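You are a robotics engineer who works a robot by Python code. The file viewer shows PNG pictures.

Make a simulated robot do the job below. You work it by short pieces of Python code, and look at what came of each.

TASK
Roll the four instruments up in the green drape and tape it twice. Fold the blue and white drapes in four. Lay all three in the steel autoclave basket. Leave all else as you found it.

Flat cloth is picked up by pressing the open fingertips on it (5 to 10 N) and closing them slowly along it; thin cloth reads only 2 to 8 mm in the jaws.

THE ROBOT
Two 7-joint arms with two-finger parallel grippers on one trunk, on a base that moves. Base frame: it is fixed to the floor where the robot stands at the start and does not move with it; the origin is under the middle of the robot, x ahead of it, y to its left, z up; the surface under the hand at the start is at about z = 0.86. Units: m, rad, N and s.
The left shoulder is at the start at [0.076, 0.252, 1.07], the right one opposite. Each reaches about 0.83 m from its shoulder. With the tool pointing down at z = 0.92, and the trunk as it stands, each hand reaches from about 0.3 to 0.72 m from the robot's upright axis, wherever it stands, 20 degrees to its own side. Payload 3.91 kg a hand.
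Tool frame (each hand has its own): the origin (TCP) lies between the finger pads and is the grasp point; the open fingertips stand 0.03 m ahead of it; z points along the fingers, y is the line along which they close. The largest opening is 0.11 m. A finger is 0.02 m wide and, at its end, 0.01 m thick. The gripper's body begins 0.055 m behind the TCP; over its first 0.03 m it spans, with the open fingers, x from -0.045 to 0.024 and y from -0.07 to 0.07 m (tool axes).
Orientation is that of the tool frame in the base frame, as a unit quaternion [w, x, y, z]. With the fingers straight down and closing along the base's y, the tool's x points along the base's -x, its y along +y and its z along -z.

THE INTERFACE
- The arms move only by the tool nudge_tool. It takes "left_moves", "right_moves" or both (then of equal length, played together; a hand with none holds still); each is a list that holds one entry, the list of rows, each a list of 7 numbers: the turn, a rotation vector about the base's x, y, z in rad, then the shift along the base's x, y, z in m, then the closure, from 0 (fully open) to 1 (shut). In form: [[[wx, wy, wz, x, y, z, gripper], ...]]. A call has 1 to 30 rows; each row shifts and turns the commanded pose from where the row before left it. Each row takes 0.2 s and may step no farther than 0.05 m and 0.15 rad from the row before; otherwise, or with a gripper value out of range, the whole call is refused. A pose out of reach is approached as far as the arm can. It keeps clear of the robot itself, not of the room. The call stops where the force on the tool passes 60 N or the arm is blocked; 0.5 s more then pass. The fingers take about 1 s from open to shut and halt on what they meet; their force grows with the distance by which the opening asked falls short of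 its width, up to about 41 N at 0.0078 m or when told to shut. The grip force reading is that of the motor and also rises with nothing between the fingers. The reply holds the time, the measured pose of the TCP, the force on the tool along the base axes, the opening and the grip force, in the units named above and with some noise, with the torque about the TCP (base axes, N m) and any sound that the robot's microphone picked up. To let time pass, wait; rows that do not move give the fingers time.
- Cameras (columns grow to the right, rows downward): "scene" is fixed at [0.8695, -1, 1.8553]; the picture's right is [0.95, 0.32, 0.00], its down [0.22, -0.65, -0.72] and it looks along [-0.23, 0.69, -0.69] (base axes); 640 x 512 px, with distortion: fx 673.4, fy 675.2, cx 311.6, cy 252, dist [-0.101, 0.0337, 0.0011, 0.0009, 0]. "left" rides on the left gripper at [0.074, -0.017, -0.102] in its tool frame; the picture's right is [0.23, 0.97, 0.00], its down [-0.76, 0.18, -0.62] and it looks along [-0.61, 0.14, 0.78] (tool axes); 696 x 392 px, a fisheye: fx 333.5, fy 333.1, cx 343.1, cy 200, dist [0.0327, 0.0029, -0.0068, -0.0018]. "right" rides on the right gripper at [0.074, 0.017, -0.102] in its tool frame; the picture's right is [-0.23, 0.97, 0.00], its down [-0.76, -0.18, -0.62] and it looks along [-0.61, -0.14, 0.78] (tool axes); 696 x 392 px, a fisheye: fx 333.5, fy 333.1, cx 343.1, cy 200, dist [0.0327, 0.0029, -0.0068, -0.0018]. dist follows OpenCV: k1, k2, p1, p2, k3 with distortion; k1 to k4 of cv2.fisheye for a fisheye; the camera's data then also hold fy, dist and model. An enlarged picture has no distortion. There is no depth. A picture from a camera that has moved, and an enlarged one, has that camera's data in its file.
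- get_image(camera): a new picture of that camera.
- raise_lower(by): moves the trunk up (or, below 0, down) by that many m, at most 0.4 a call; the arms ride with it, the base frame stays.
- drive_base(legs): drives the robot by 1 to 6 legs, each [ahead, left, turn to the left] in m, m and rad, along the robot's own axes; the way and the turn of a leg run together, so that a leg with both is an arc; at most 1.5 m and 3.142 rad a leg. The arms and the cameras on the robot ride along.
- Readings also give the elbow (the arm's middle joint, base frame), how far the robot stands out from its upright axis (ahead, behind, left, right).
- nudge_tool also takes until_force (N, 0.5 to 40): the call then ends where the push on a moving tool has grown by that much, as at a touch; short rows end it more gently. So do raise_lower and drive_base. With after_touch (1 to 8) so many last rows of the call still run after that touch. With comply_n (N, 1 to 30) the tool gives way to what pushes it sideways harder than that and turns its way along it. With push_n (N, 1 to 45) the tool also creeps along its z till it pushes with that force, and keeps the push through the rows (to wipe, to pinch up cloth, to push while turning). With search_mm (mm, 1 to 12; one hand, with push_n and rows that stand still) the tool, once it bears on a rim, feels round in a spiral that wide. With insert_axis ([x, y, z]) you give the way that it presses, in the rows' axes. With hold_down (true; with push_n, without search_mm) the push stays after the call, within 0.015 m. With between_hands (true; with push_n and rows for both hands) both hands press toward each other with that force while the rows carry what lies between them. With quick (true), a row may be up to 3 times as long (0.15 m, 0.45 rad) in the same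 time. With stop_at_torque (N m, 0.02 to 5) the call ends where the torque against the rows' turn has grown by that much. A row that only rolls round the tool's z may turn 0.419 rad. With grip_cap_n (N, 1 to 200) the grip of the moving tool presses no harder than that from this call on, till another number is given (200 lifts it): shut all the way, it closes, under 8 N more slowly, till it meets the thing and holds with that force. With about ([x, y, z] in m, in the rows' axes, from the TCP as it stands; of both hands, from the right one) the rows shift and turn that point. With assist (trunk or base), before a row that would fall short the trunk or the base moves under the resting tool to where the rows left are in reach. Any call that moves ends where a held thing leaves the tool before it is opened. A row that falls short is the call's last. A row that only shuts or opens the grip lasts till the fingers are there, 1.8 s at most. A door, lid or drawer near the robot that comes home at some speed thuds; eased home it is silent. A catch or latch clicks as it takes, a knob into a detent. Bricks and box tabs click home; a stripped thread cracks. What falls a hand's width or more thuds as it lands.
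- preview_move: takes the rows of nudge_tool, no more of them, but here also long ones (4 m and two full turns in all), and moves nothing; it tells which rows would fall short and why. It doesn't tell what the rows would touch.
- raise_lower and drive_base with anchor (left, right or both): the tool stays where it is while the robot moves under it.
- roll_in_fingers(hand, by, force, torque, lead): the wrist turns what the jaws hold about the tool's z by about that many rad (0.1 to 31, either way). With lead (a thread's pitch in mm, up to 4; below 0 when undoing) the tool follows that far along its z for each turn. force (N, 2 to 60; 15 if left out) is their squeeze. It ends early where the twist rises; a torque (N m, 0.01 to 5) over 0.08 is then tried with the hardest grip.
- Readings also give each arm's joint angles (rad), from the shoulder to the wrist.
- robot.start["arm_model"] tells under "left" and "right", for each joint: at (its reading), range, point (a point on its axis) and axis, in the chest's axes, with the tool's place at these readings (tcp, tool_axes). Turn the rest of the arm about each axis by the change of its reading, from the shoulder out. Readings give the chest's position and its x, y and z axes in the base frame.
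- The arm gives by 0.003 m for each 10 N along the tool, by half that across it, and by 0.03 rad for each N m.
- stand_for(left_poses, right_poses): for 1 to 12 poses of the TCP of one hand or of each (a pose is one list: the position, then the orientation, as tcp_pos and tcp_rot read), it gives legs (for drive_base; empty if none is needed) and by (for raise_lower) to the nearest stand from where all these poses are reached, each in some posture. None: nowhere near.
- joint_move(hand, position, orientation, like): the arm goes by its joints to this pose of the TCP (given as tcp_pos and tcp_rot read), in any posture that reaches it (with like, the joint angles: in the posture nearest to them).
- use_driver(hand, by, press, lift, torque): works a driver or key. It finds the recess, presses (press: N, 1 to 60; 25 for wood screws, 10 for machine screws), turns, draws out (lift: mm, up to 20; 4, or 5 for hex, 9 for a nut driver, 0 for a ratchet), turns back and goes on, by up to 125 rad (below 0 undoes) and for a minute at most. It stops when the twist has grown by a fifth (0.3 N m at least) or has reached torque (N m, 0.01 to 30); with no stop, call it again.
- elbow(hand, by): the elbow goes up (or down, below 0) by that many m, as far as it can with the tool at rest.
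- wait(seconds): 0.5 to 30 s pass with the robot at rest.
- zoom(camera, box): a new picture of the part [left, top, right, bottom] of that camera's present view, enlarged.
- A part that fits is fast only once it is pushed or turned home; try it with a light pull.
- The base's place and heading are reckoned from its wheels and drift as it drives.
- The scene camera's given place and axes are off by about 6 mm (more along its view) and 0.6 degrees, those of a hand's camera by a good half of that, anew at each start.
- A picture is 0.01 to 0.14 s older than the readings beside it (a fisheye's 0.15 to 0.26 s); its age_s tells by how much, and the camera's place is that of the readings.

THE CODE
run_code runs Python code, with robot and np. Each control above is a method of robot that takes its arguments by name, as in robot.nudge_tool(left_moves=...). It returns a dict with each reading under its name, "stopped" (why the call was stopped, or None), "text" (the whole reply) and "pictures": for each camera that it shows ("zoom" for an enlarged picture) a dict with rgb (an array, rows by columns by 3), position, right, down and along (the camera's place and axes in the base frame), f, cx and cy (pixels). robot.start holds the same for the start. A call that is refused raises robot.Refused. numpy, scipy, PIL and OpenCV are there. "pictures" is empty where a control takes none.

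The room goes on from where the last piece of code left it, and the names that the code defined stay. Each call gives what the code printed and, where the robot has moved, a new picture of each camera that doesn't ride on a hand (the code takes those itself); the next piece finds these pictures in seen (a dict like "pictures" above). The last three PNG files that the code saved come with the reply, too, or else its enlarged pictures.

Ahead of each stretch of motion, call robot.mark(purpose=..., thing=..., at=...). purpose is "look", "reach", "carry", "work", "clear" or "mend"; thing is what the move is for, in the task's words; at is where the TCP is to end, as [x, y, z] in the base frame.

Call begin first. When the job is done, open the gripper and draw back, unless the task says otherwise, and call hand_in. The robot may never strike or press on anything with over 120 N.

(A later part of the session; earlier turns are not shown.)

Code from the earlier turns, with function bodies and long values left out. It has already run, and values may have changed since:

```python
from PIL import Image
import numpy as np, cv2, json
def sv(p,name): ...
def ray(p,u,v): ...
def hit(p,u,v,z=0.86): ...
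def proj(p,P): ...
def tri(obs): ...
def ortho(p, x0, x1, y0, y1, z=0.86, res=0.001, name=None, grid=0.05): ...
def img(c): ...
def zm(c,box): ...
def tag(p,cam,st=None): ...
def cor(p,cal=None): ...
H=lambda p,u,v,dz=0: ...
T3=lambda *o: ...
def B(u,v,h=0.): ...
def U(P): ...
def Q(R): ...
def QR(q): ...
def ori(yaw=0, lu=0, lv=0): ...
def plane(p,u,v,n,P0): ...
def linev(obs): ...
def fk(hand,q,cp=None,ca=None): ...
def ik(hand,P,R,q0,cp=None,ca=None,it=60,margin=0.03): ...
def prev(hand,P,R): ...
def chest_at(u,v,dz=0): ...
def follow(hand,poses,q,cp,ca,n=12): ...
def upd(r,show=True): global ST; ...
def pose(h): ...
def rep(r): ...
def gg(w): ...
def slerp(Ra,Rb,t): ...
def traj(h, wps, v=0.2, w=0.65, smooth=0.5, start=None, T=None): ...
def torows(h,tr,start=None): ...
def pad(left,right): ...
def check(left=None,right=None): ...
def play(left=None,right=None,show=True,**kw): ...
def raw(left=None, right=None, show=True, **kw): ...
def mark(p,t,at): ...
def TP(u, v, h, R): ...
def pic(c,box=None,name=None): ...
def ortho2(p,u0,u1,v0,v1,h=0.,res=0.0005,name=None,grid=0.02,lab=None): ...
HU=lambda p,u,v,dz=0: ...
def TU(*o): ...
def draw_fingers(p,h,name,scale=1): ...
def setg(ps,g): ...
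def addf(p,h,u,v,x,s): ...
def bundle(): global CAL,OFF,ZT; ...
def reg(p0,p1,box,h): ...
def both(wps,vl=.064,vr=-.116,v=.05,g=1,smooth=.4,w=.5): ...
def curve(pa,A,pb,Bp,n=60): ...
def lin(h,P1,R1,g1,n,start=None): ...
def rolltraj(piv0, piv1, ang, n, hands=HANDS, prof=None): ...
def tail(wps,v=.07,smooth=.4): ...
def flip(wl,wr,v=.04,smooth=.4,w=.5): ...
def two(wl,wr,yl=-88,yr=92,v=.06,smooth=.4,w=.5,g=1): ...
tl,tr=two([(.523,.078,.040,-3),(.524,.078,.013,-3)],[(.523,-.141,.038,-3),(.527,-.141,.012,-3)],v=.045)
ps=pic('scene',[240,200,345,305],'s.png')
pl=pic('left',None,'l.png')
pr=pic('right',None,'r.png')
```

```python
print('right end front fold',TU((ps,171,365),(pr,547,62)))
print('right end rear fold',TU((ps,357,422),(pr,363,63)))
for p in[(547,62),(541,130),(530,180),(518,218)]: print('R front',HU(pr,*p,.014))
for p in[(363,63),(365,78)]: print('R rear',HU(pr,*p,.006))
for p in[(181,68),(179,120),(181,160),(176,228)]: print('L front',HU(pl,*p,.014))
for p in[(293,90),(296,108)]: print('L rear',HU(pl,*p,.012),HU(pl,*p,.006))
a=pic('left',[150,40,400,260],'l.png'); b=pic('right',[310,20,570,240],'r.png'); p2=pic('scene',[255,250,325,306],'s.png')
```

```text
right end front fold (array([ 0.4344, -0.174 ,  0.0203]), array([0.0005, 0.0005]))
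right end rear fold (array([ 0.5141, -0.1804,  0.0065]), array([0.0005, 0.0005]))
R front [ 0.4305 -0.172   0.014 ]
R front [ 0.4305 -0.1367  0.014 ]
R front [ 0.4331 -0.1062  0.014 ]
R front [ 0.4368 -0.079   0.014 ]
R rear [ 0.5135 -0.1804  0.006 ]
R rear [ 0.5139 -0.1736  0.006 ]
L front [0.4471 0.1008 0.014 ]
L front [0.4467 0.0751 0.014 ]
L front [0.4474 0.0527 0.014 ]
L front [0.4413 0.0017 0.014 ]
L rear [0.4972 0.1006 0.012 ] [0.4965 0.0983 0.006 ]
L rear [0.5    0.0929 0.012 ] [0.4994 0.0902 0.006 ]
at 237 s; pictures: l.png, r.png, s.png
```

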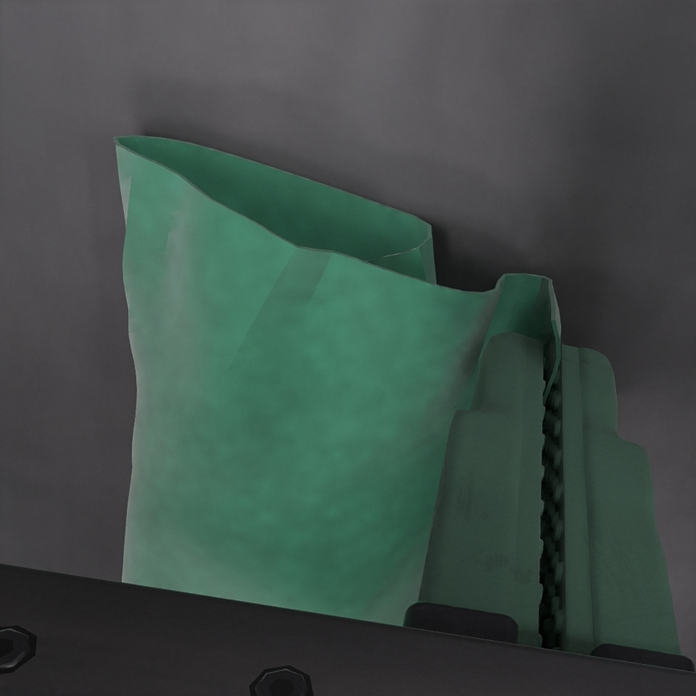

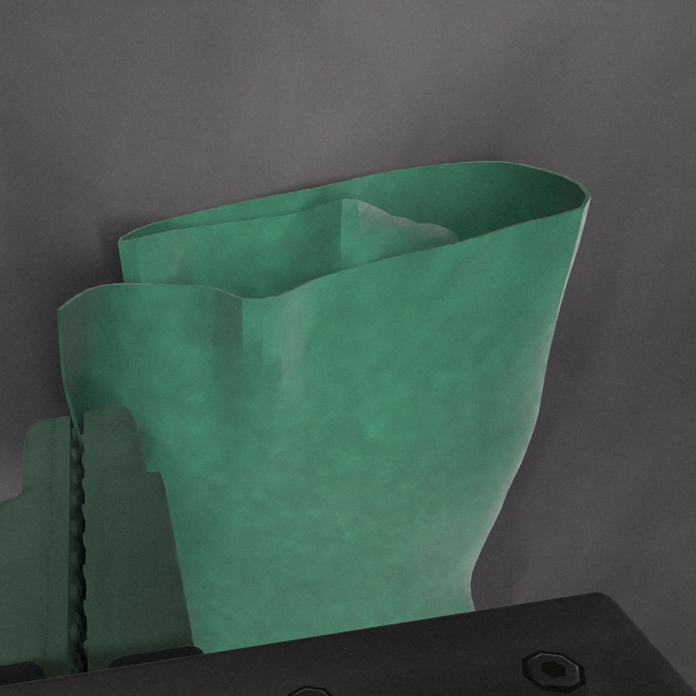

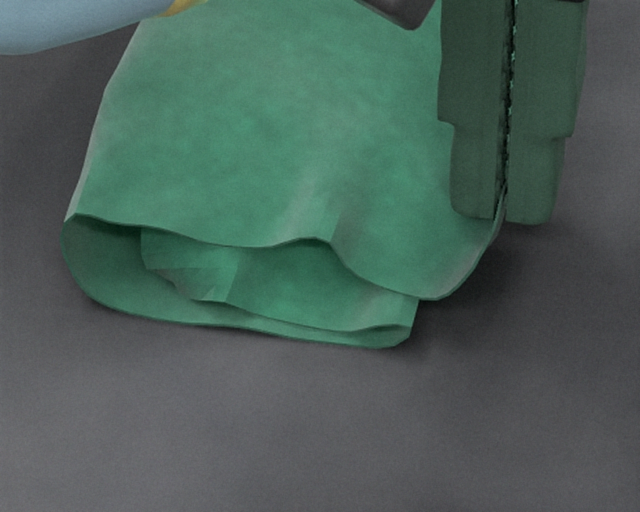

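```python
RL=ori(-88,-3); RR=ori(92,-3)
tl=traj('left',[(TP(.529,.077,.014,RL),RL,gg(.014)),(TP(.529,.077,.040,RL),RL,gg(.016)),(TP(.502,.077,.046,RL),RL,gg(.054))],v=.06,smooth=.3)
tr=traj('right',[(TP(.533,-.141,.014,RR),RR,gg(.014)),(TP(.533,-.141,.040,RR),RR,gg(.016)),(TP(.510,-.143,.046,RR),RR,gg(.048))],v=.06,smooth=.3,T=len(tl)*.2)
print(len(tl),len(tr),check(tl,tr))
mark('reach','green drape',TP(.502,.077,.004,RL))
r=play(tl,tr,grip_cap_n=200)
ps=pic('scene',[240,200,345,305],'s.png'); pl=pic('left',None); pr=pic('right',None)
a=pic('left',[200,20,480,260],'l.png'); b=pic('right',[230,0,530,260],'r.png')
```

```text
7 7 every row is in reach
t 238.7 stopped: None
  left uvh [0.5041 0.0774 0.0762] tip [0.5023 0.0775 0.0463] z [-0.06  0.   -1.  ] F [ 0.4  0.1 -0.9] open 0.0539 gf 0.0 q [ 2.14  0.38 -1.48  1.39  1.62 -1.71 -0.52]
  right uvh [ 0.5117 -0.1435  0.0759] tip [ 0.5103 -0.1434  0.046 ] z [-0.05  0.   -1.  ] F [ 0.1 -0.4 -0.1] open 0.0484 gf 0.1 q [ 2.14  0.39 -1.49  1.36  1.62 -1.69 -0.62]
  | left joints allow a turn about the tool's z of: [2.443, -3.491]
  | right joints allow a turn about the tool's z of: [3.665, -2.269]
  | stops so far: 1, the hardest at 64 N
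at 239 s; pictures: scene, s.png, l.png, r.png
```

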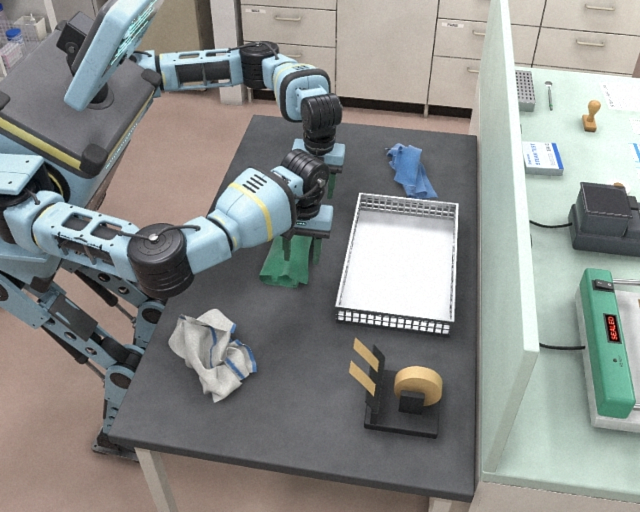

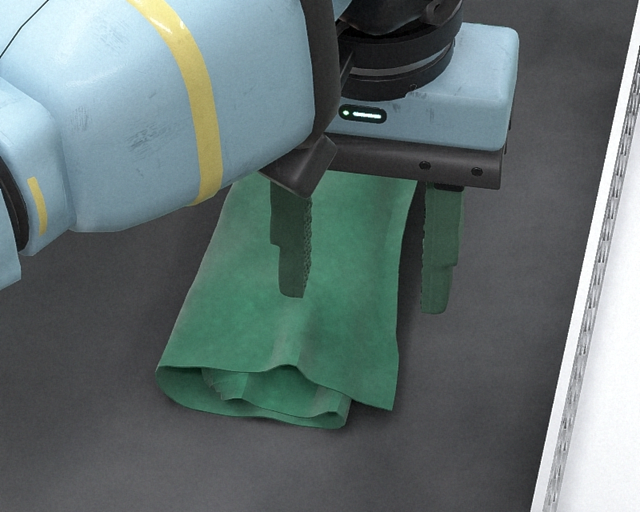

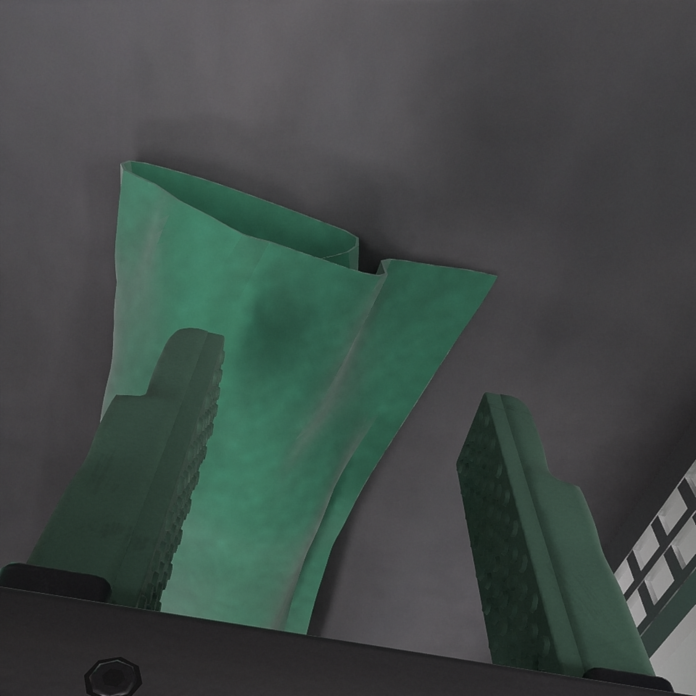

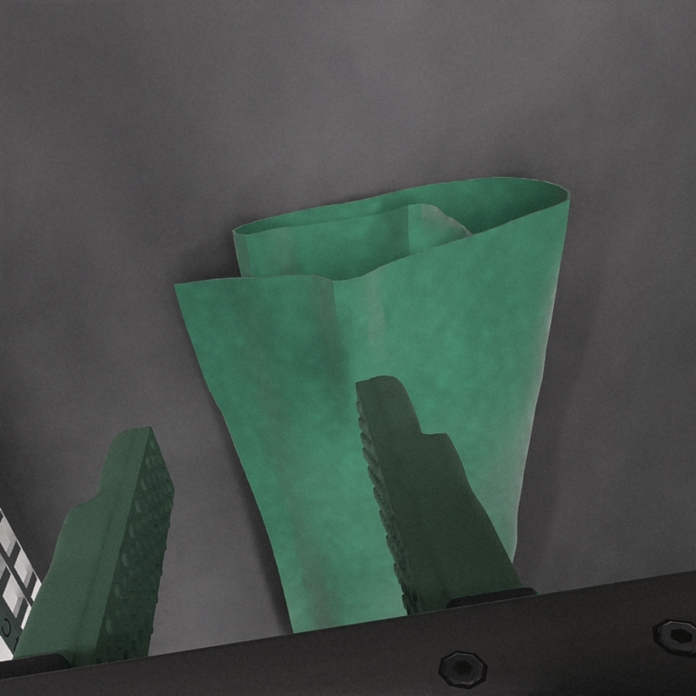

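```python
print('R corner',TU((ps,392,410),(b,175,285)))
print('R rear',TU((ps,346,422),(b,233,232)))
print('R front',TU((ps,156,371),(b,569,194)))
for p in[(175,285),(212,392),(260,520),(292,630)]: print('R edge',HU(b,*p,.012),HU(b,*p,.006))
for p in[(497,276),(440,365),(385,455),(332,545),(308,632)]: print('L edge',HU(a,*p,.012),HU(a,*p,.006),HU(a,*p,.02))
print('L rear',HU(a,358,240,.008),HU(a,358,240,.014),'L front',HU(a,122,165,.012),HU(a,112,330,.014))
for p in[(396,345),(398,280),(404,220),(416,182)]: print('S edge',HU(ps,*p,.012))
Image.fromarray(np.hstack([np.asarray(pl['rgb']),np.asarray(pr['rgb'])]).astype(np.uint8)).save('lr.png')
```

```text
R corner (array([ 0.5269, -0.1707,  0.0056]), array([0.0009, 0.0009]))
R rear (array([ 0.509 , -0.1805,  0.0055]), array([0.0009, 0.0009]))
R front (array([ 0.428 , -0.1748,  0.0167]), array([0.0004, 0.0004]))
R edge [ 0.5253 -0.1731  0.012 ] [ 0.526  -0.1713  0.006 ]
R edge [ 0.523  -0.1418  0.012 ] [ 0.5237 -0.1389  0.006 ]
R edge [ 0.5184 -0.0927  0.012 ] [ 0.5189 -0.0881  0.006 ]
R edge [ 0.5164 -0.0365  0.012 ] [ 0.5169 -0.0298  0.006 ]
L edge [0.5294 0.1012 0.012 ] [0.5308 0.0994 0.006 ] [0.5276 0.1037 0.02  ]
L edge [0.5244 0.0759 0.012 ] [0.5256 0.0732 0.006 ] [0.5228 0.0796 0.02  ]
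L edge [0.519  0.0456 0.012 ] [0.52   0.0417 0.006 ] [0.5177 0.0508 0.02  ]
L edge [0.5131 0.0089 0.012 ] [0.5139 0.0037 0.006 ] [0.5121 0.0158 0.02  ]
L edge [ 0.5149 -0.032   0.012 ] [ 0.5158 -0.0387  0.006 ] [ 0.5138 -0.023   0.02  ]
L rear [0.4963 0.0987 0.008 ] [0.4961 0.1005 0.014 ] L front [0.4423 0.1007 0.012 ] [0.4431 0.0619 0.014 ]
S edge [ 0.5236 -0.138   0.012 ]
S edge [ 0.5172 -0.0983  0.012 ]
S edge [ 0.5129 -0.0599  0.012 ]
S edge [ 0.5137 -0.0341  0.012 ]
at 239 s; pictures: lr.png
```

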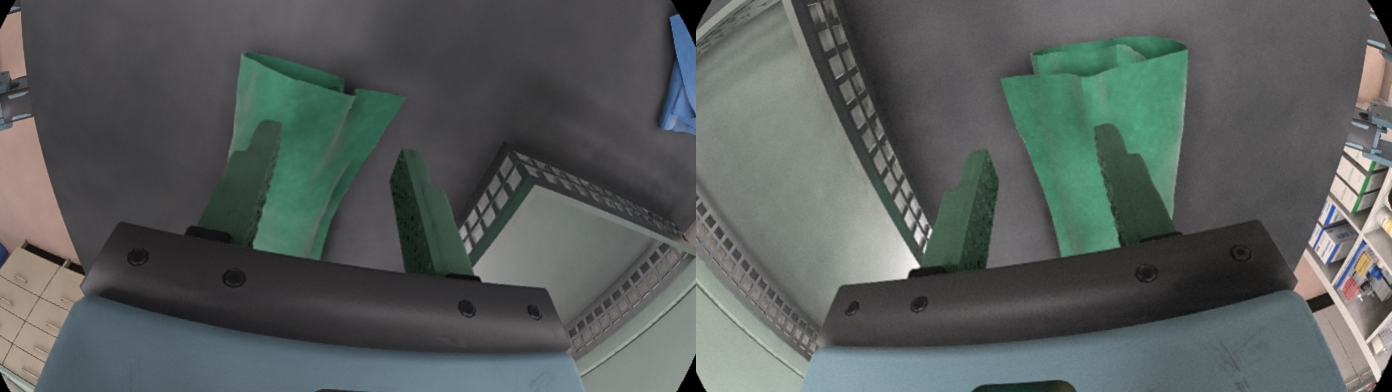

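```python
tl=traj('left',[(TP(.493,.078,.036,RL),RL,gg(.044)),(TP(.493,.078,.007,RL),RL,gg(.044))],v=.04,smooth=.2)
tr=traj('right',[(TP(.496,-.143,.036,RR),RR,gg(.038)),(TP(.496,-.143,.006,RR),RR,gg(.038))],v=.04,smooth=.2,T=len(tl)*.2)
if len(tr)>len(tl): tl=traj('left',[(TP(.493,.078,.036,RL),RL,gg(.044)),(TP(.493,.078,.007,RL),RL,gg(.044))],v=.04,smooth=.2,T=len(tr)*.2)
r=play(tl,tr,until_force=7)
ps=pic('scene',[250,235,335,303],'s.png')
a=pic('left',[200,40,480,260],'l.png'); b=pic('right',[230,20,530,260],'r.png')
```

```text
t 241.0 stopped: stopped in row 6 (right hand): the force on the tool changed by as much as was asked; the commanded pose now lies on the row's line, as far along as the tool got
  left uvh [0.4944 0.078  0.0484] tip [0.4929 0.078  0.0185] z [-0.05  0.   -1.  ] F [ 0.   0.2 -0.9] open 0.0438 gf 0.1 q [ 2.09  0.41 -1.48  1.45  1.58 -1.67 -0.5 ]
  right uvh [ 0.4969 -0.1426  0.048 ] tip [ 0.4951 -0.1425  0.0181] z [-0.06  0.   -1.  ] F [ 0.1 -0.4  1.3] open 0.0381 gf 0.1 q [ 2.09  0.42 -1.5   1.44  1.6  -1.66 -0.58]
  | left joints allow a turn about the tool's z of: [2.443, -3.491]
  | right joints allow a turn about the tool's z of: [3.491, -2.269]
  | stops so far: 1, the hardest at 64 N
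  | stopped in row 6 (right hand): the force on the tool changed by as much as was asked; the commanded pose now lies on the row's line, as far along as the tool got
at 241 s; pictures: scene, s.png, l.png, r.png
```

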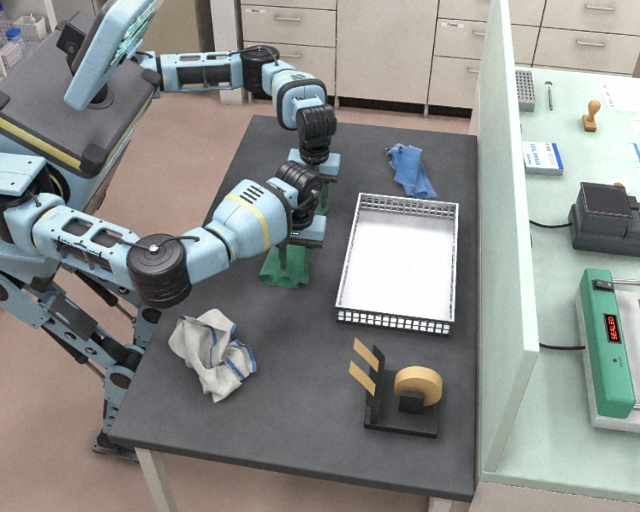

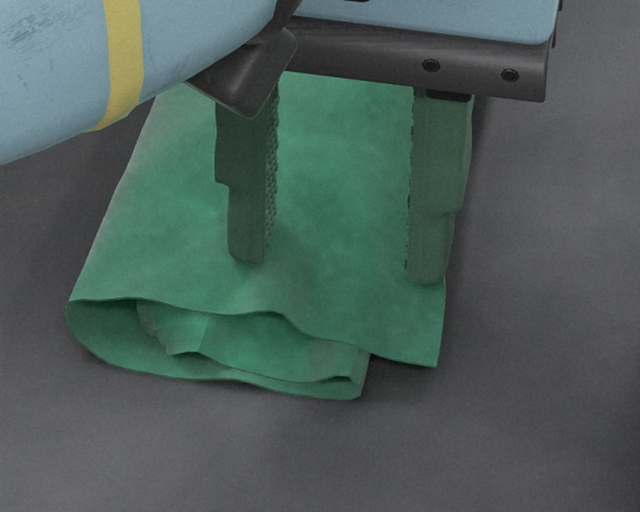

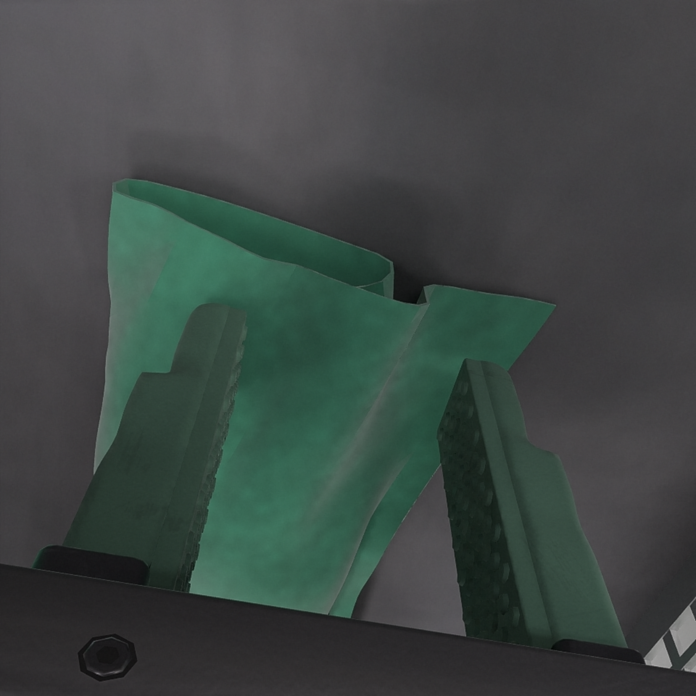

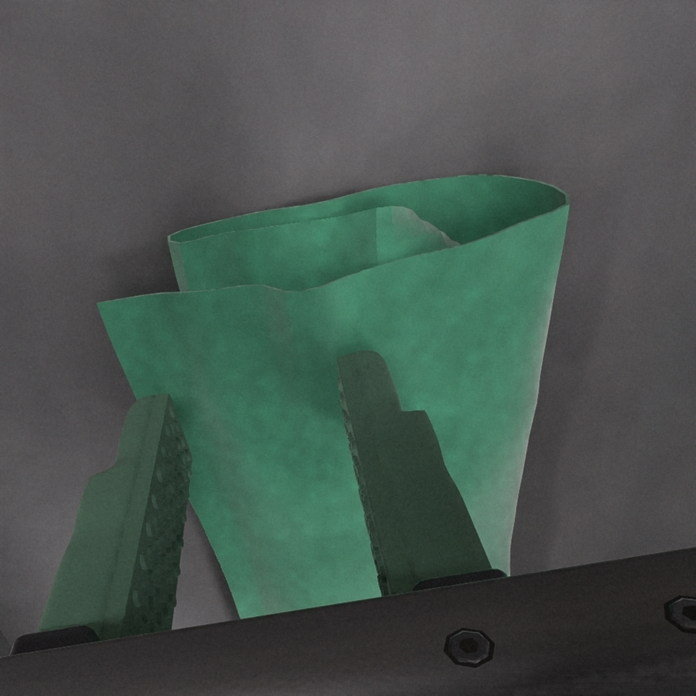

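```python
tr=traj('right',[(TP(.496,-.144,.026,RR),RR,gg(.038)),(TP(.496,-.158,.026,RR),RR,gg(.038)),(TP(.496,-.158,.006,RR),RR,gg(.038))],v=.03,smooth=.2)
tl=traj('left',[(TP(.493,.078,.007,RL),RL,gg(.044))],v=.04,smooth=.2,T=len(tr)*.2)
mark('reach','green drape',tr[-1][0])
r=play(tl,tr,until_force=7)
ps=pic('scene',[250,235,335,303],'s.png')
a=pic('left',[200,40,480,260],'l.png'); b=pic('right',[230,20,530,260],'r.png')
```

```text
t 243.2 stopped: None
  left uvh [0.4943 0.078  0.0366] tip [0.4928 0.078  0.0067] z [-0.05 -0.   -1.  ] F [ 0.3 -0.2 -0.5] open 0.0438 gf 0.0 q [ 2.07  0.41 -1.49  1.45  1.56 -1.65 -0.49]
  right uvh [ 0.4978 -0.1582  0.0351] tip [ 0.4963 -0.1583  0.0052] z [-0.05 -0.   -1.  ] F [-0.1 -0.6  0.5] open 0.0381 gf 0.1 q [ 2.07  0.45 -1.5   1.46  1.57 -1.65 -0.6 ]
  | left joints allow a turn about the tool's z of: [2.443, -3.491]
  | right joints allow a turn about the tool's z of: [3.491, -2.269]
  | stops so far: 1, the hardest at 64 N
at 243 s; pictures: scene, s.png, l.png, r.png
```

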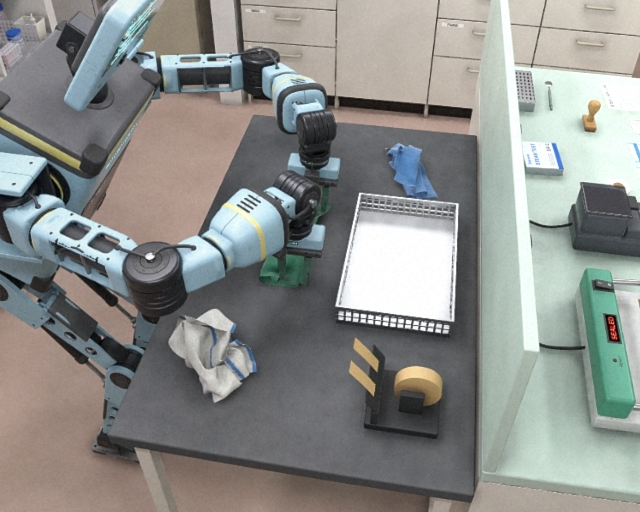

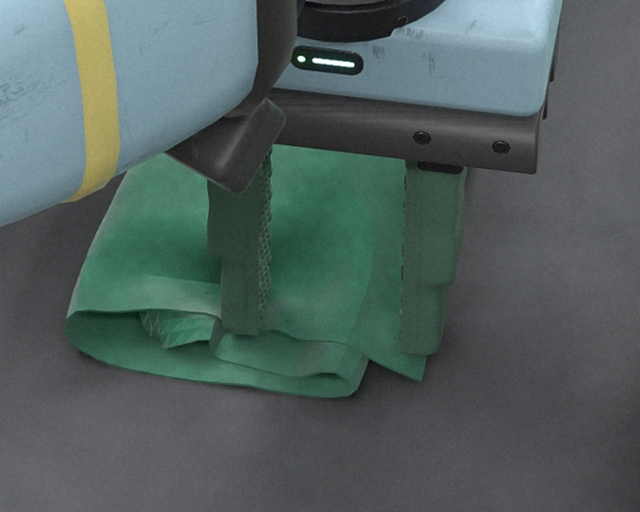

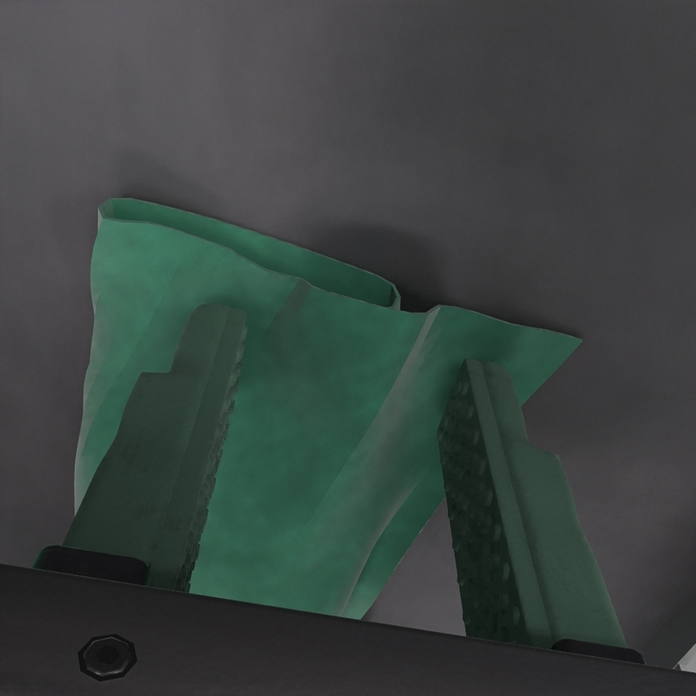

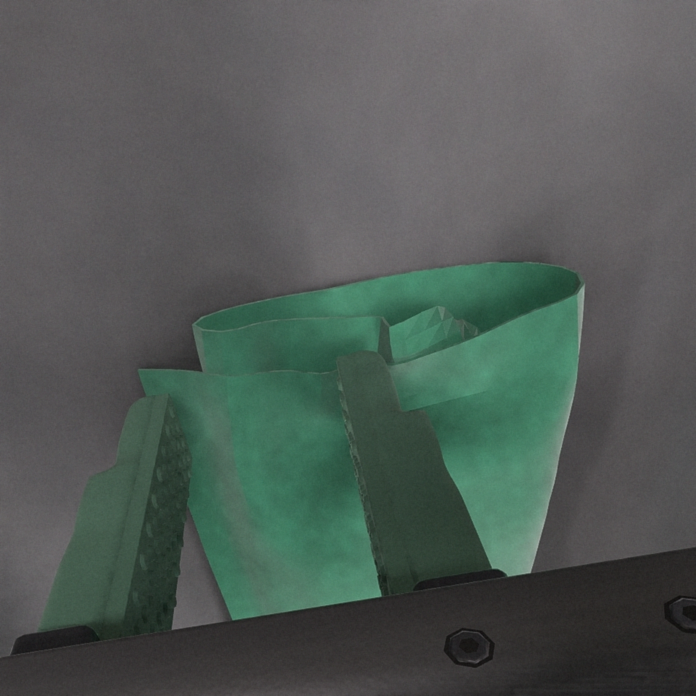

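```python
mark('work','green drape',TP(.474,.078,.003,RL))
def pinch_rows(o0,steps,sgn=-1,axis=0,pre=2):
    rows=[[0,0,0,0,0,0,gg(o0)] for _ in range(pre)]; o=o0
    for s in steps:
        d=[0,0,0]; d[axis]=sgn*(o-s)/2
        rows.append([0,0,0,*d,gg(s)]); o=s
    d=[0,0,0]; d[axis]=sgn*(o-.004)/2
    rows.append([0,0,0,*d,1.0]); rows+= [[0,0,0,0,0,0,1.0]]*2
    return rows
r=raw(left=pinch_rows(.044,[.038,.032,.026,.020,.014]),right=pinch_rows(.038,[.033,.028,.023,.018,.013]),push_n=6,grip_cap_n=200)
ps=pic('scene',[250,235,335,303],'s.png')
a=pic('left',[200,40,480,260],'l.png'); b=pic('right',[230,20,530,260],'r.png')
```

```text
t 245.3 stopped: None
  left uvh [0.475  0.0775 0.0344] tip [0.4736 0.0775 0.0045] z [-0.05 -0.   -1.  ] F [ 1.9 -1.   5.8] open 0.0033 gf 40.6 q [ 2.05  0.44 -1.48  1.55  1.56 -1.65 -0.43]
  right uvh [ 0.4811 -0.1577  0.0316] tip [ 0.4798 -0.1579  0.0017] z [-0.04 -0.01 -1.  ] F [1.6 0.3 6.1] open 0.0044 gf 4.7 q [ 2.06  0.48 -1.5   1.55  1.56 -1.64 -0.54]
  | left joints allow a turn about the tool's z of: [2.443, -3.316]
  | right joints allow a turn about the tool's z of: [3.491, -2.443]
  | stops so far: 1, the hardest at 64 N
at 245 s; pictures: scene, s.png, l.png, r.png
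```

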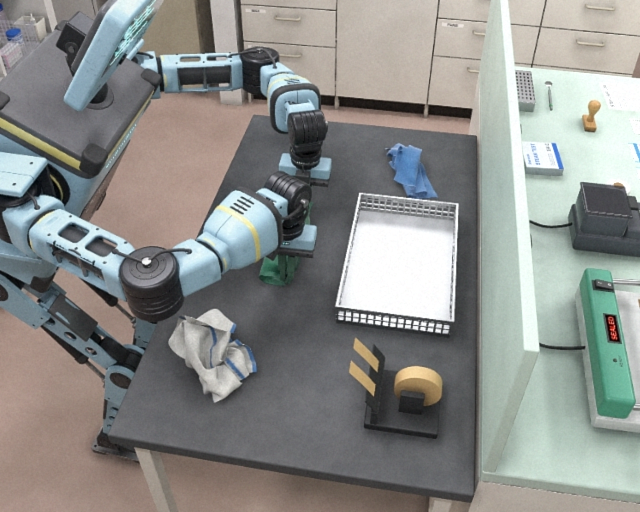

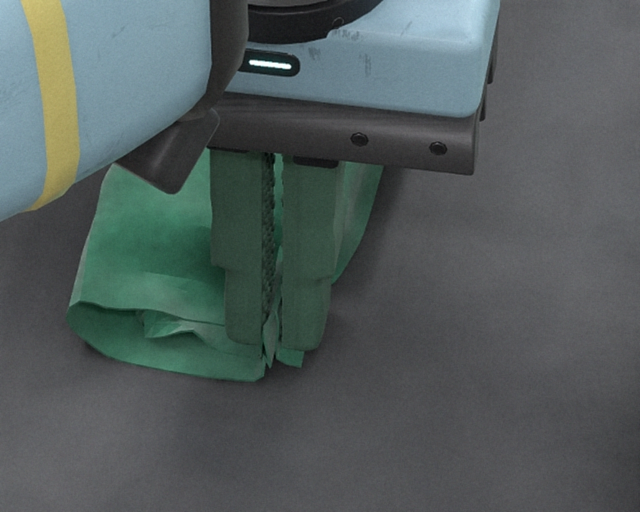

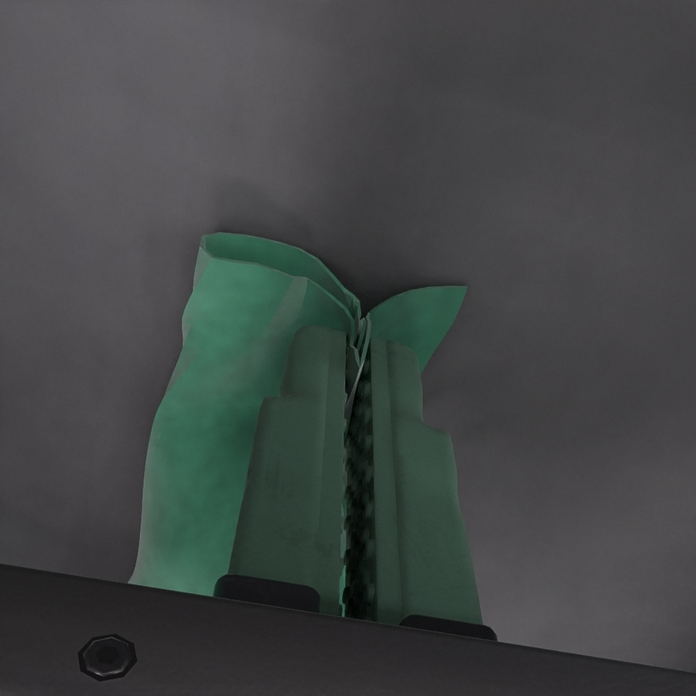

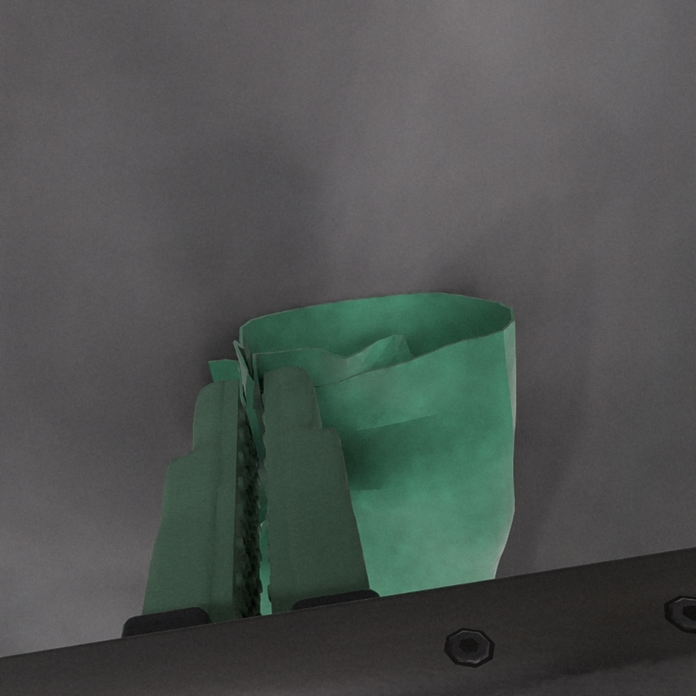

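```python
r=upd(robot.wait(seconds=.5))
b=pic('right',[280,100,420,220],'r.png')
```

```text
t 245.9 stopped: None
  left uvh [0.4749 0.0776 0.0344] tip [0.4735 0.0775 0.0045] z [-0.05 -0.   -1.  ] F [ 1.9 -1.   5.4] open 0.0033 gf 40.6 q [ 2.05  0.44 -1.48  1.55  1.56 -1.65 -0.43]
  right uvh [ 0.481  -0.1577  0.0316] tip [ 0.4797 -0.1579  0.0017] z [-0.04 -0.01 -1.  ] F [1.8 0.3 6.2] open 0.0044 gf 5.7 q [ 2.06  0.48 -1.5   1.55  1.56 -1.64 -0.54]
  | stops so far: 1, the hardest at 64 N
at 246 s; pictures: scene, r.png
```

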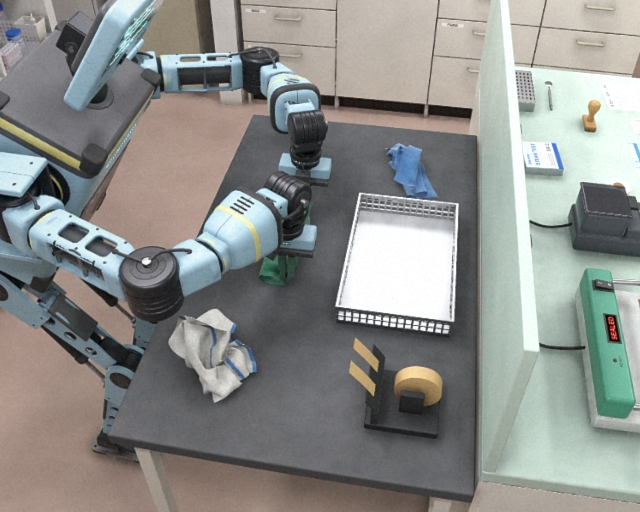

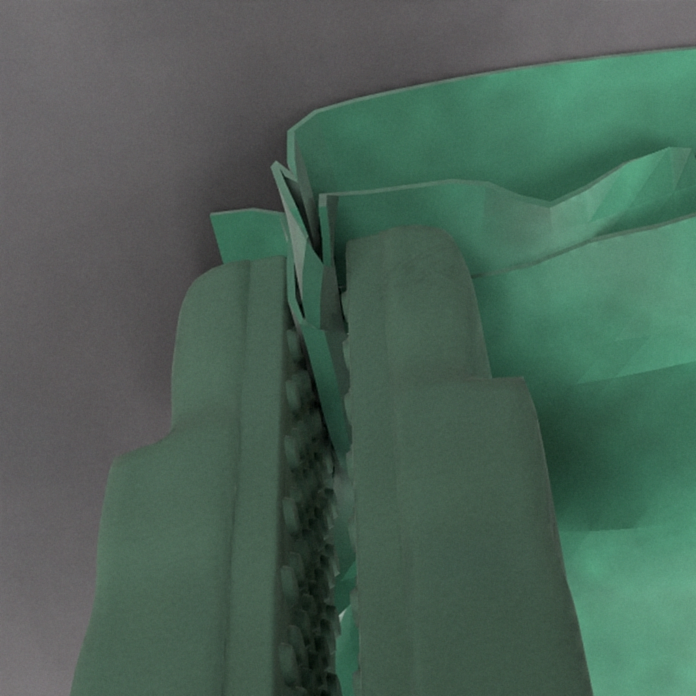

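```python
r=raw(right=[[0,0,0,0,0,.0005,1.0]]*4,grip_cap_n=35)
```

```text
t 246.7 stopped: None
  left uvh [0.4749 0.0776 0.0344] tip [0.4735 0.0775 0.0045] z [-0.05 -0.   -1.  ] F [ 1.7 -0.9  5.4] open 0.0033 gf 40.5 q [ 2.05  0.44 -1.48  1.55  1.56 -1.65 -0.43]
  right uvh [ 0.4805 -0.1581  0.0319] tip [ 0.4793 -0.1583  0.002 ] z [-0.04 -0.   -1.  ] F [1.  0.3 2.6] open 0.0029 gf 41.4 q [ 2.06  0.48 -1.5   1.55  1.56 -1.64 -0.54]
  | right joints allow a turn about the tool's z of: [3.491, -2.443]
  | stops so far: 1, the hardest at 64 N
at 247 s; pictures: scene
```

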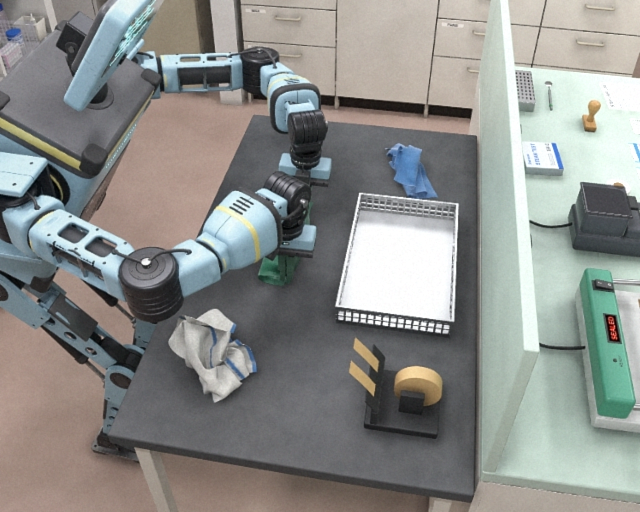

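```python
tl,tr=two([(.472,.080,.030,0),(.450,.0815,.050,10)],[(.476,-.160,.036,0),(.447,-.162,.060,10)],v=.04)
mark('work','green drape',tl[-1][0])
r=play(tl,tr)
ps=pic('scene',[225,195,335,305],'s.png')
a=pic('left',[200,20,480,260],'l.png'); b=pic('right',[230,20,530,260],'r.png')
```

```text
t 249.5 stopped: None
  left uvh [0.4449 0.0817 0.0756] tip [0.4499 0.0816 0.0461] z [ 0.17 -0.01 -0.99] F [ 0.1 -2.5 -1.2] open 0.0033 gf 40.9 q [ 2.11  0.55 -1.45  1.86  1.44 -1.63 -0.23]
  right uvh [ 0.4426 -0.1623  0.0883] tip [ 0.4476 -0.1623  0.0587] z [ 0.16 -0.   -0.99] F [ 0.   2.1 -1.3] open 0.0029 gf 40.9 q [ 2.14  0.6  -1.44  1.88  1.47 -1.66 -0.34]
  | left joints allow a turn about the tool's z of: [2.793, -3.316]
  | right joints allow a turn about the tool's z of: [3.316, -2.618]
  | stops so far: 1, the hardest at 64 N
at 250 s; pictures: scene, s.png, l.png, r.png
```

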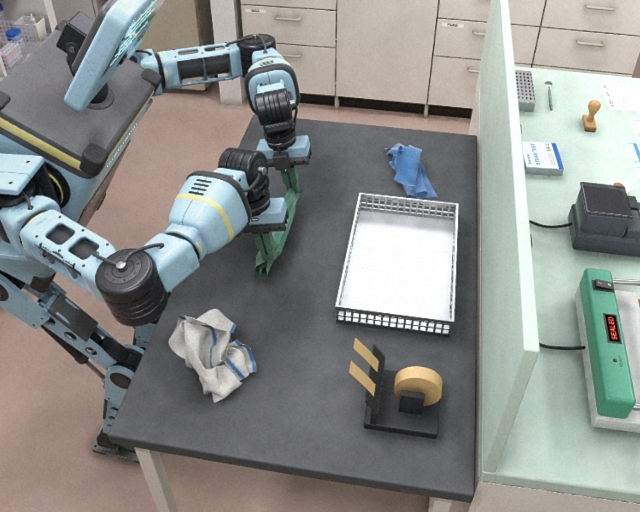

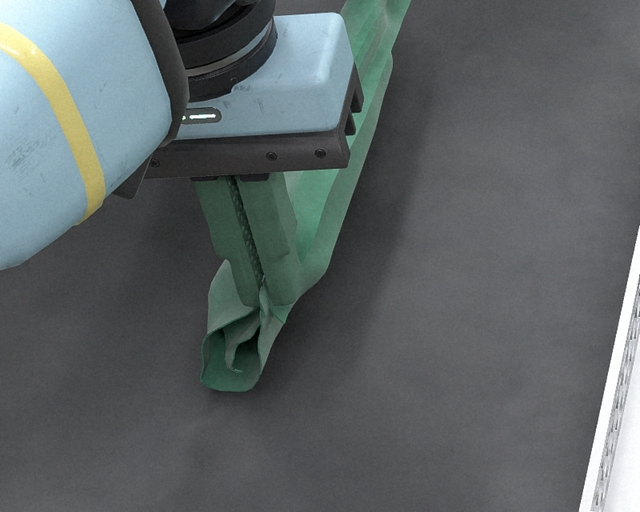

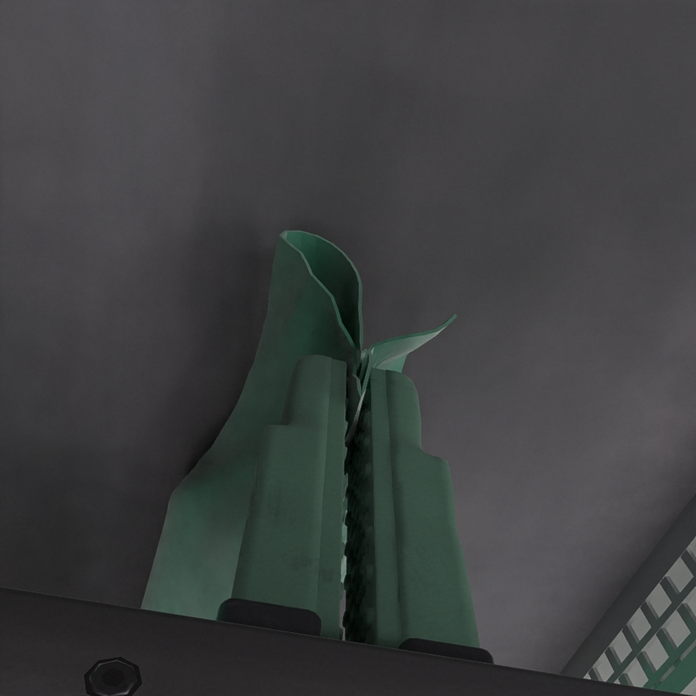

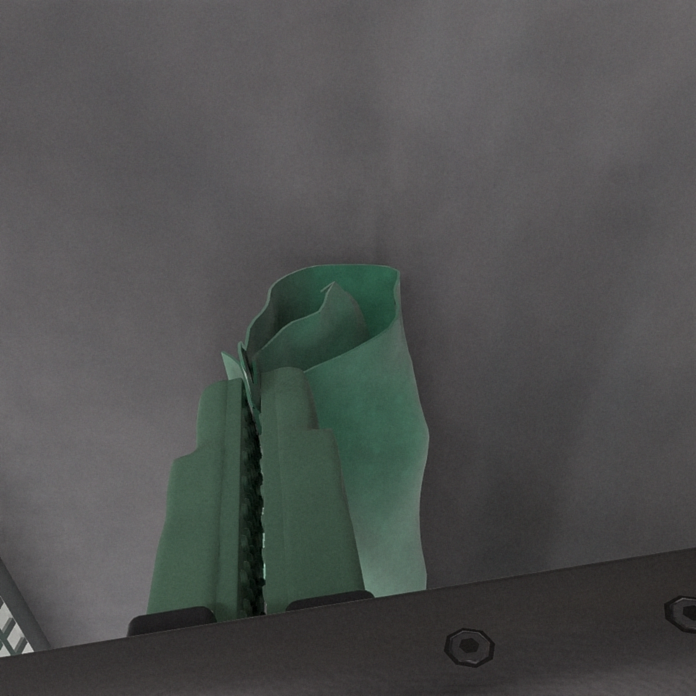

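```python
p2=pic('scene',[245,170,335,285],'s.png'); pl=pic('left',None); pr=pic('right',None)
Image.fromarray(np.hstack([np.asarray(pl['rgb']),np.asarray(pr['rgb'])]).astype(np.uint8)).save('lr.png')
for p in[(325,268),(360,180),(392,60)]: print(HU(ps,*p,.015),HU(ps,*p,.03))
print(TU((ps,203,380),(b,400,268)))
```

```text
[ 0.4573 -0.0962  0.015 ] [ 0.4613 -0.1118  0.03  ]
[ 0.4609 -0.0339  0.015 ] [ 0.4648 -0.0504  0.03  ]
[0.4585 0.0562 0.015 ] [0.4625 0.0383 0.03  ]
(array([ 0.4159, -0.1723,  0.0099]), array([0.0019, 0.0019]))
at 250 s; pictures: s.png, lr.png
```

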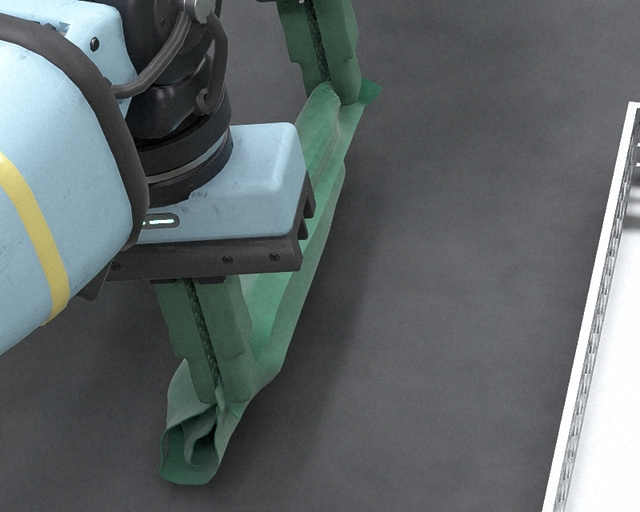

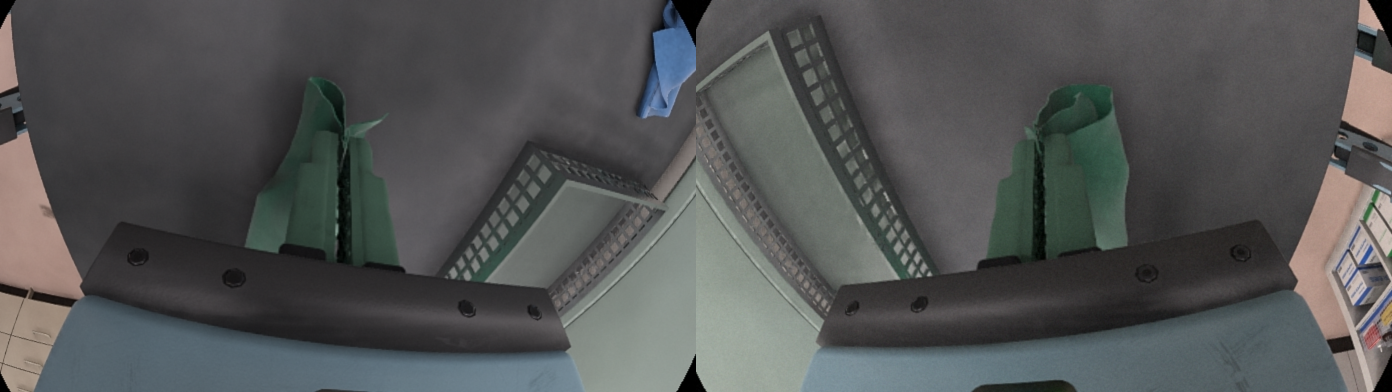

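```python
p2=pic('scene',[262,228,312,272],'s.png'); p3=pic('scene',[280,182,320,222],'s2.png')
```

```text
at 250 s; pictures: s.png, s2.png
```

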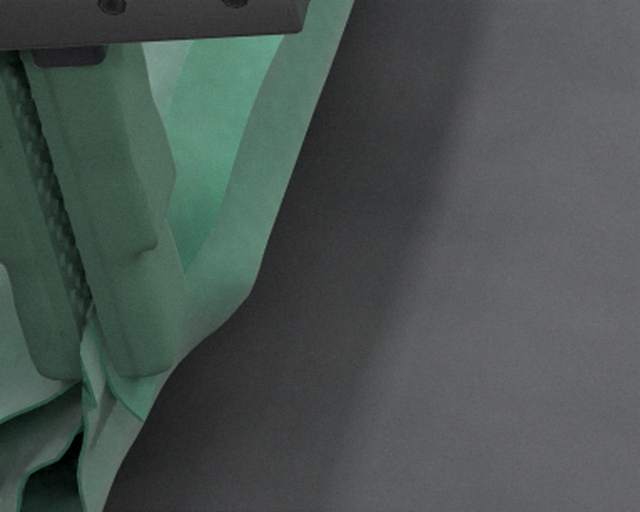

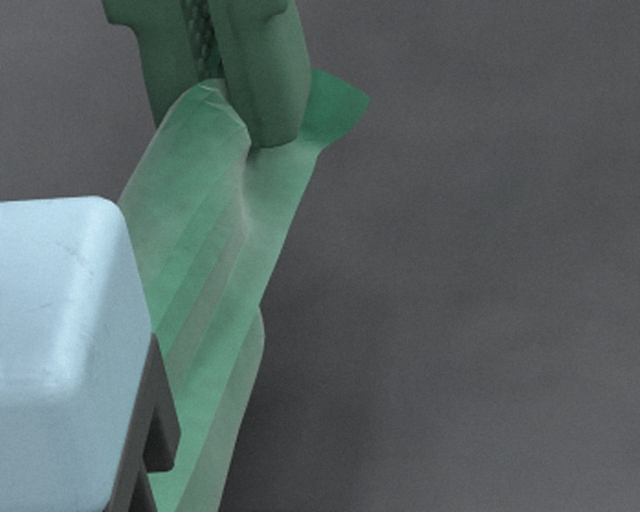

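```python
tl,tr=two([(.430,.0825,.044,16),(.410,.0825,.030,24)],[(.425,-.163,.052,16),(.402,-.163,.032,24)],v=.035)
print(check(tl,tr))
mark('work','green drape',tl[-1][0])
r=play(tl,tr)
ps=pic('scene',[225,170,335,290],'s.png')
a=pic('left',[200,20,480,260],'l.png'); b=pic('right',[230,20,530,260],'r.png')
```

```text
every row is in reach
t 253.0 stopped: None
  left uvh [0.3971 0.0829 0.0573] tip [0.4093 0.0831 0.0299] z [ 0.41  0.01 -0.91] F [ 0.1 -1.6 -0.1] open 0.0033 gf 41.2 q [ 2.09  0.61 -1.53  2.2   1.16 -1.61  0.03]
  right uvh [ 0.3891 -0.1625  0.0602] tip [ 0.4014 -0.1625  0.0329] z [ 0.41  0.   -0.91] F [0.3 1.4 0. ] open 0.0029 gf 41.5 q [ 2.09  0.69 -1.53  2.26  1.16 -1.6  -0.04]
  | left joints allow a turn about the tool's z of: [3.142, -3.142]
  | right joints allow a turn about the tool's z of: [3.142, -3.142]
  | stops so far: 1, the hardest at 64 N
at 253 s; pictures: scene, s.png, l.png, r.png
```

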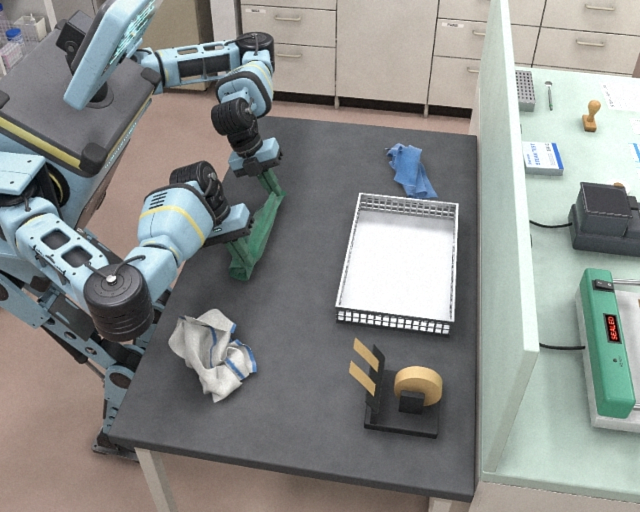

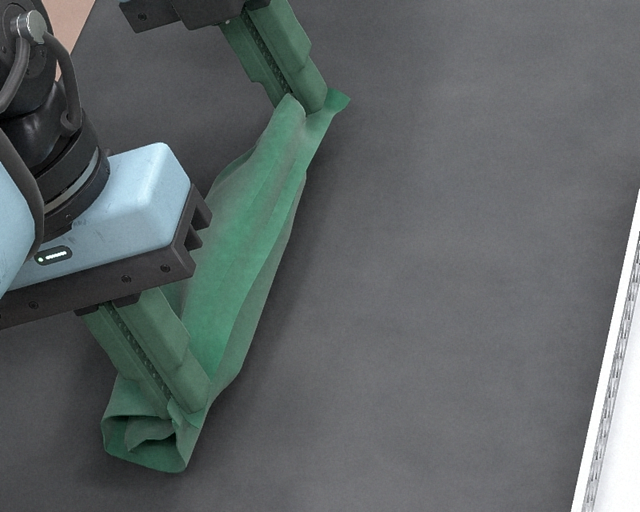

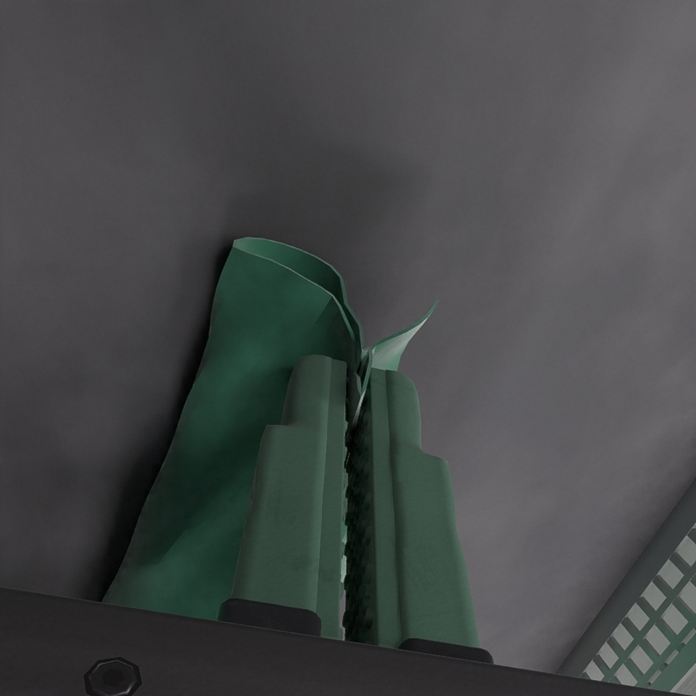

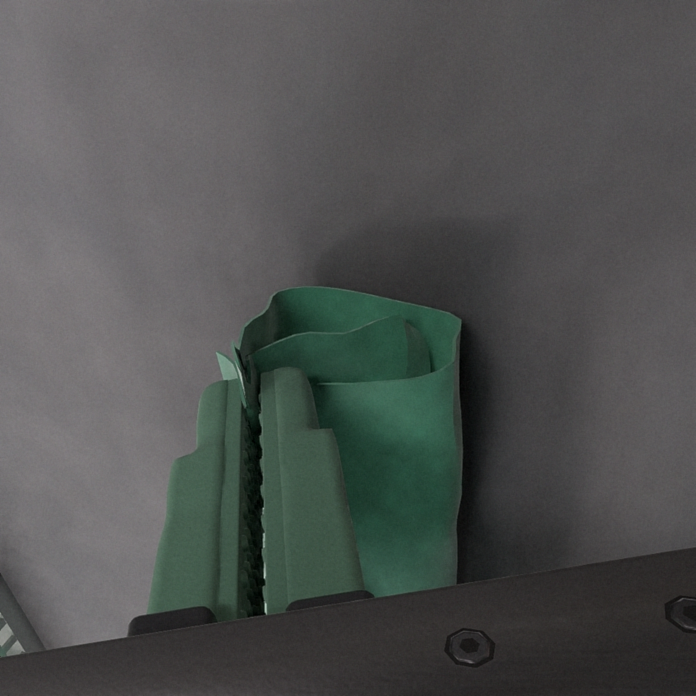

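```python
for nm,pts,hh in(('rear',[(232,378),(262,300),(290,230),(304,178)],.018),('tail edge',[(218,365),(240,305),(270,245),(303,172)],.032),('front',[(207,192),(228,165),(255,147)],.02)):
    print(nm,[HU(ps,*p,hh) for p in pts])
print('R end front',TU((ps,104,422),(b,459,368)),'R end bottom front',TU((ps,107,452),(b,461,320)),'R end rear',TU((ps,184,470),(b,275,292)))
for p in[(460,450),(457,580)]: print('R front',HU(b,*p,.012))
for p in[(233,245),(205,360),(150,495),(105,600)]: print('L front',HU(a,*p,.012))
p2=pic('scene',[235,185,300,265],'s.png')
```

```text
rear [array([ 0.4165, -0.1249,  0.018 ]), array([ 0.4182, -0.0662,  0.018 ]), array([ 0.4204, -0.0105,  0.018 ]), array([0.4185, 0.0323, 0.018 ])]
tail edge [array([ 0.4119, -0.1311,  0.032 ]), array([ 0.4125, -0.0866,  0.032 ]), array([ 0.4171, -0.0395,  0.032 ]), array([0.4213, 0.0207, 0.032 ])]
front [array([0.3708, 0.0103, 0.02  ]), array([0.3765, 0.0341, 0.02  ]), array([0.3874, 0.0513, 0.02  ])]
R end front (array([ 0.361 , -0.1649,  0.0161]), array([0.0012, 0.0012])) R end bottom front (array([ 0.3628, -0.1698,  0.0014]), array([0.0005, 0.0005])) R end rear (array([ 0.4054, -0.1811,  0.0078]), array([0.0001, 0.0001]))
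R front [ 0.3608 -0.1406  0.012 ]
R front [ 0.3617 -0.0933  0.012 ]
L front [0.3855 0.107  0.012 ]
L front [0.3834 0.0819 0.012 ]
L front [0.375  0.0454 0.012 ]
L front [0.3664 0.0103 0.012 ]
at 253 s; pictures: s.png
```

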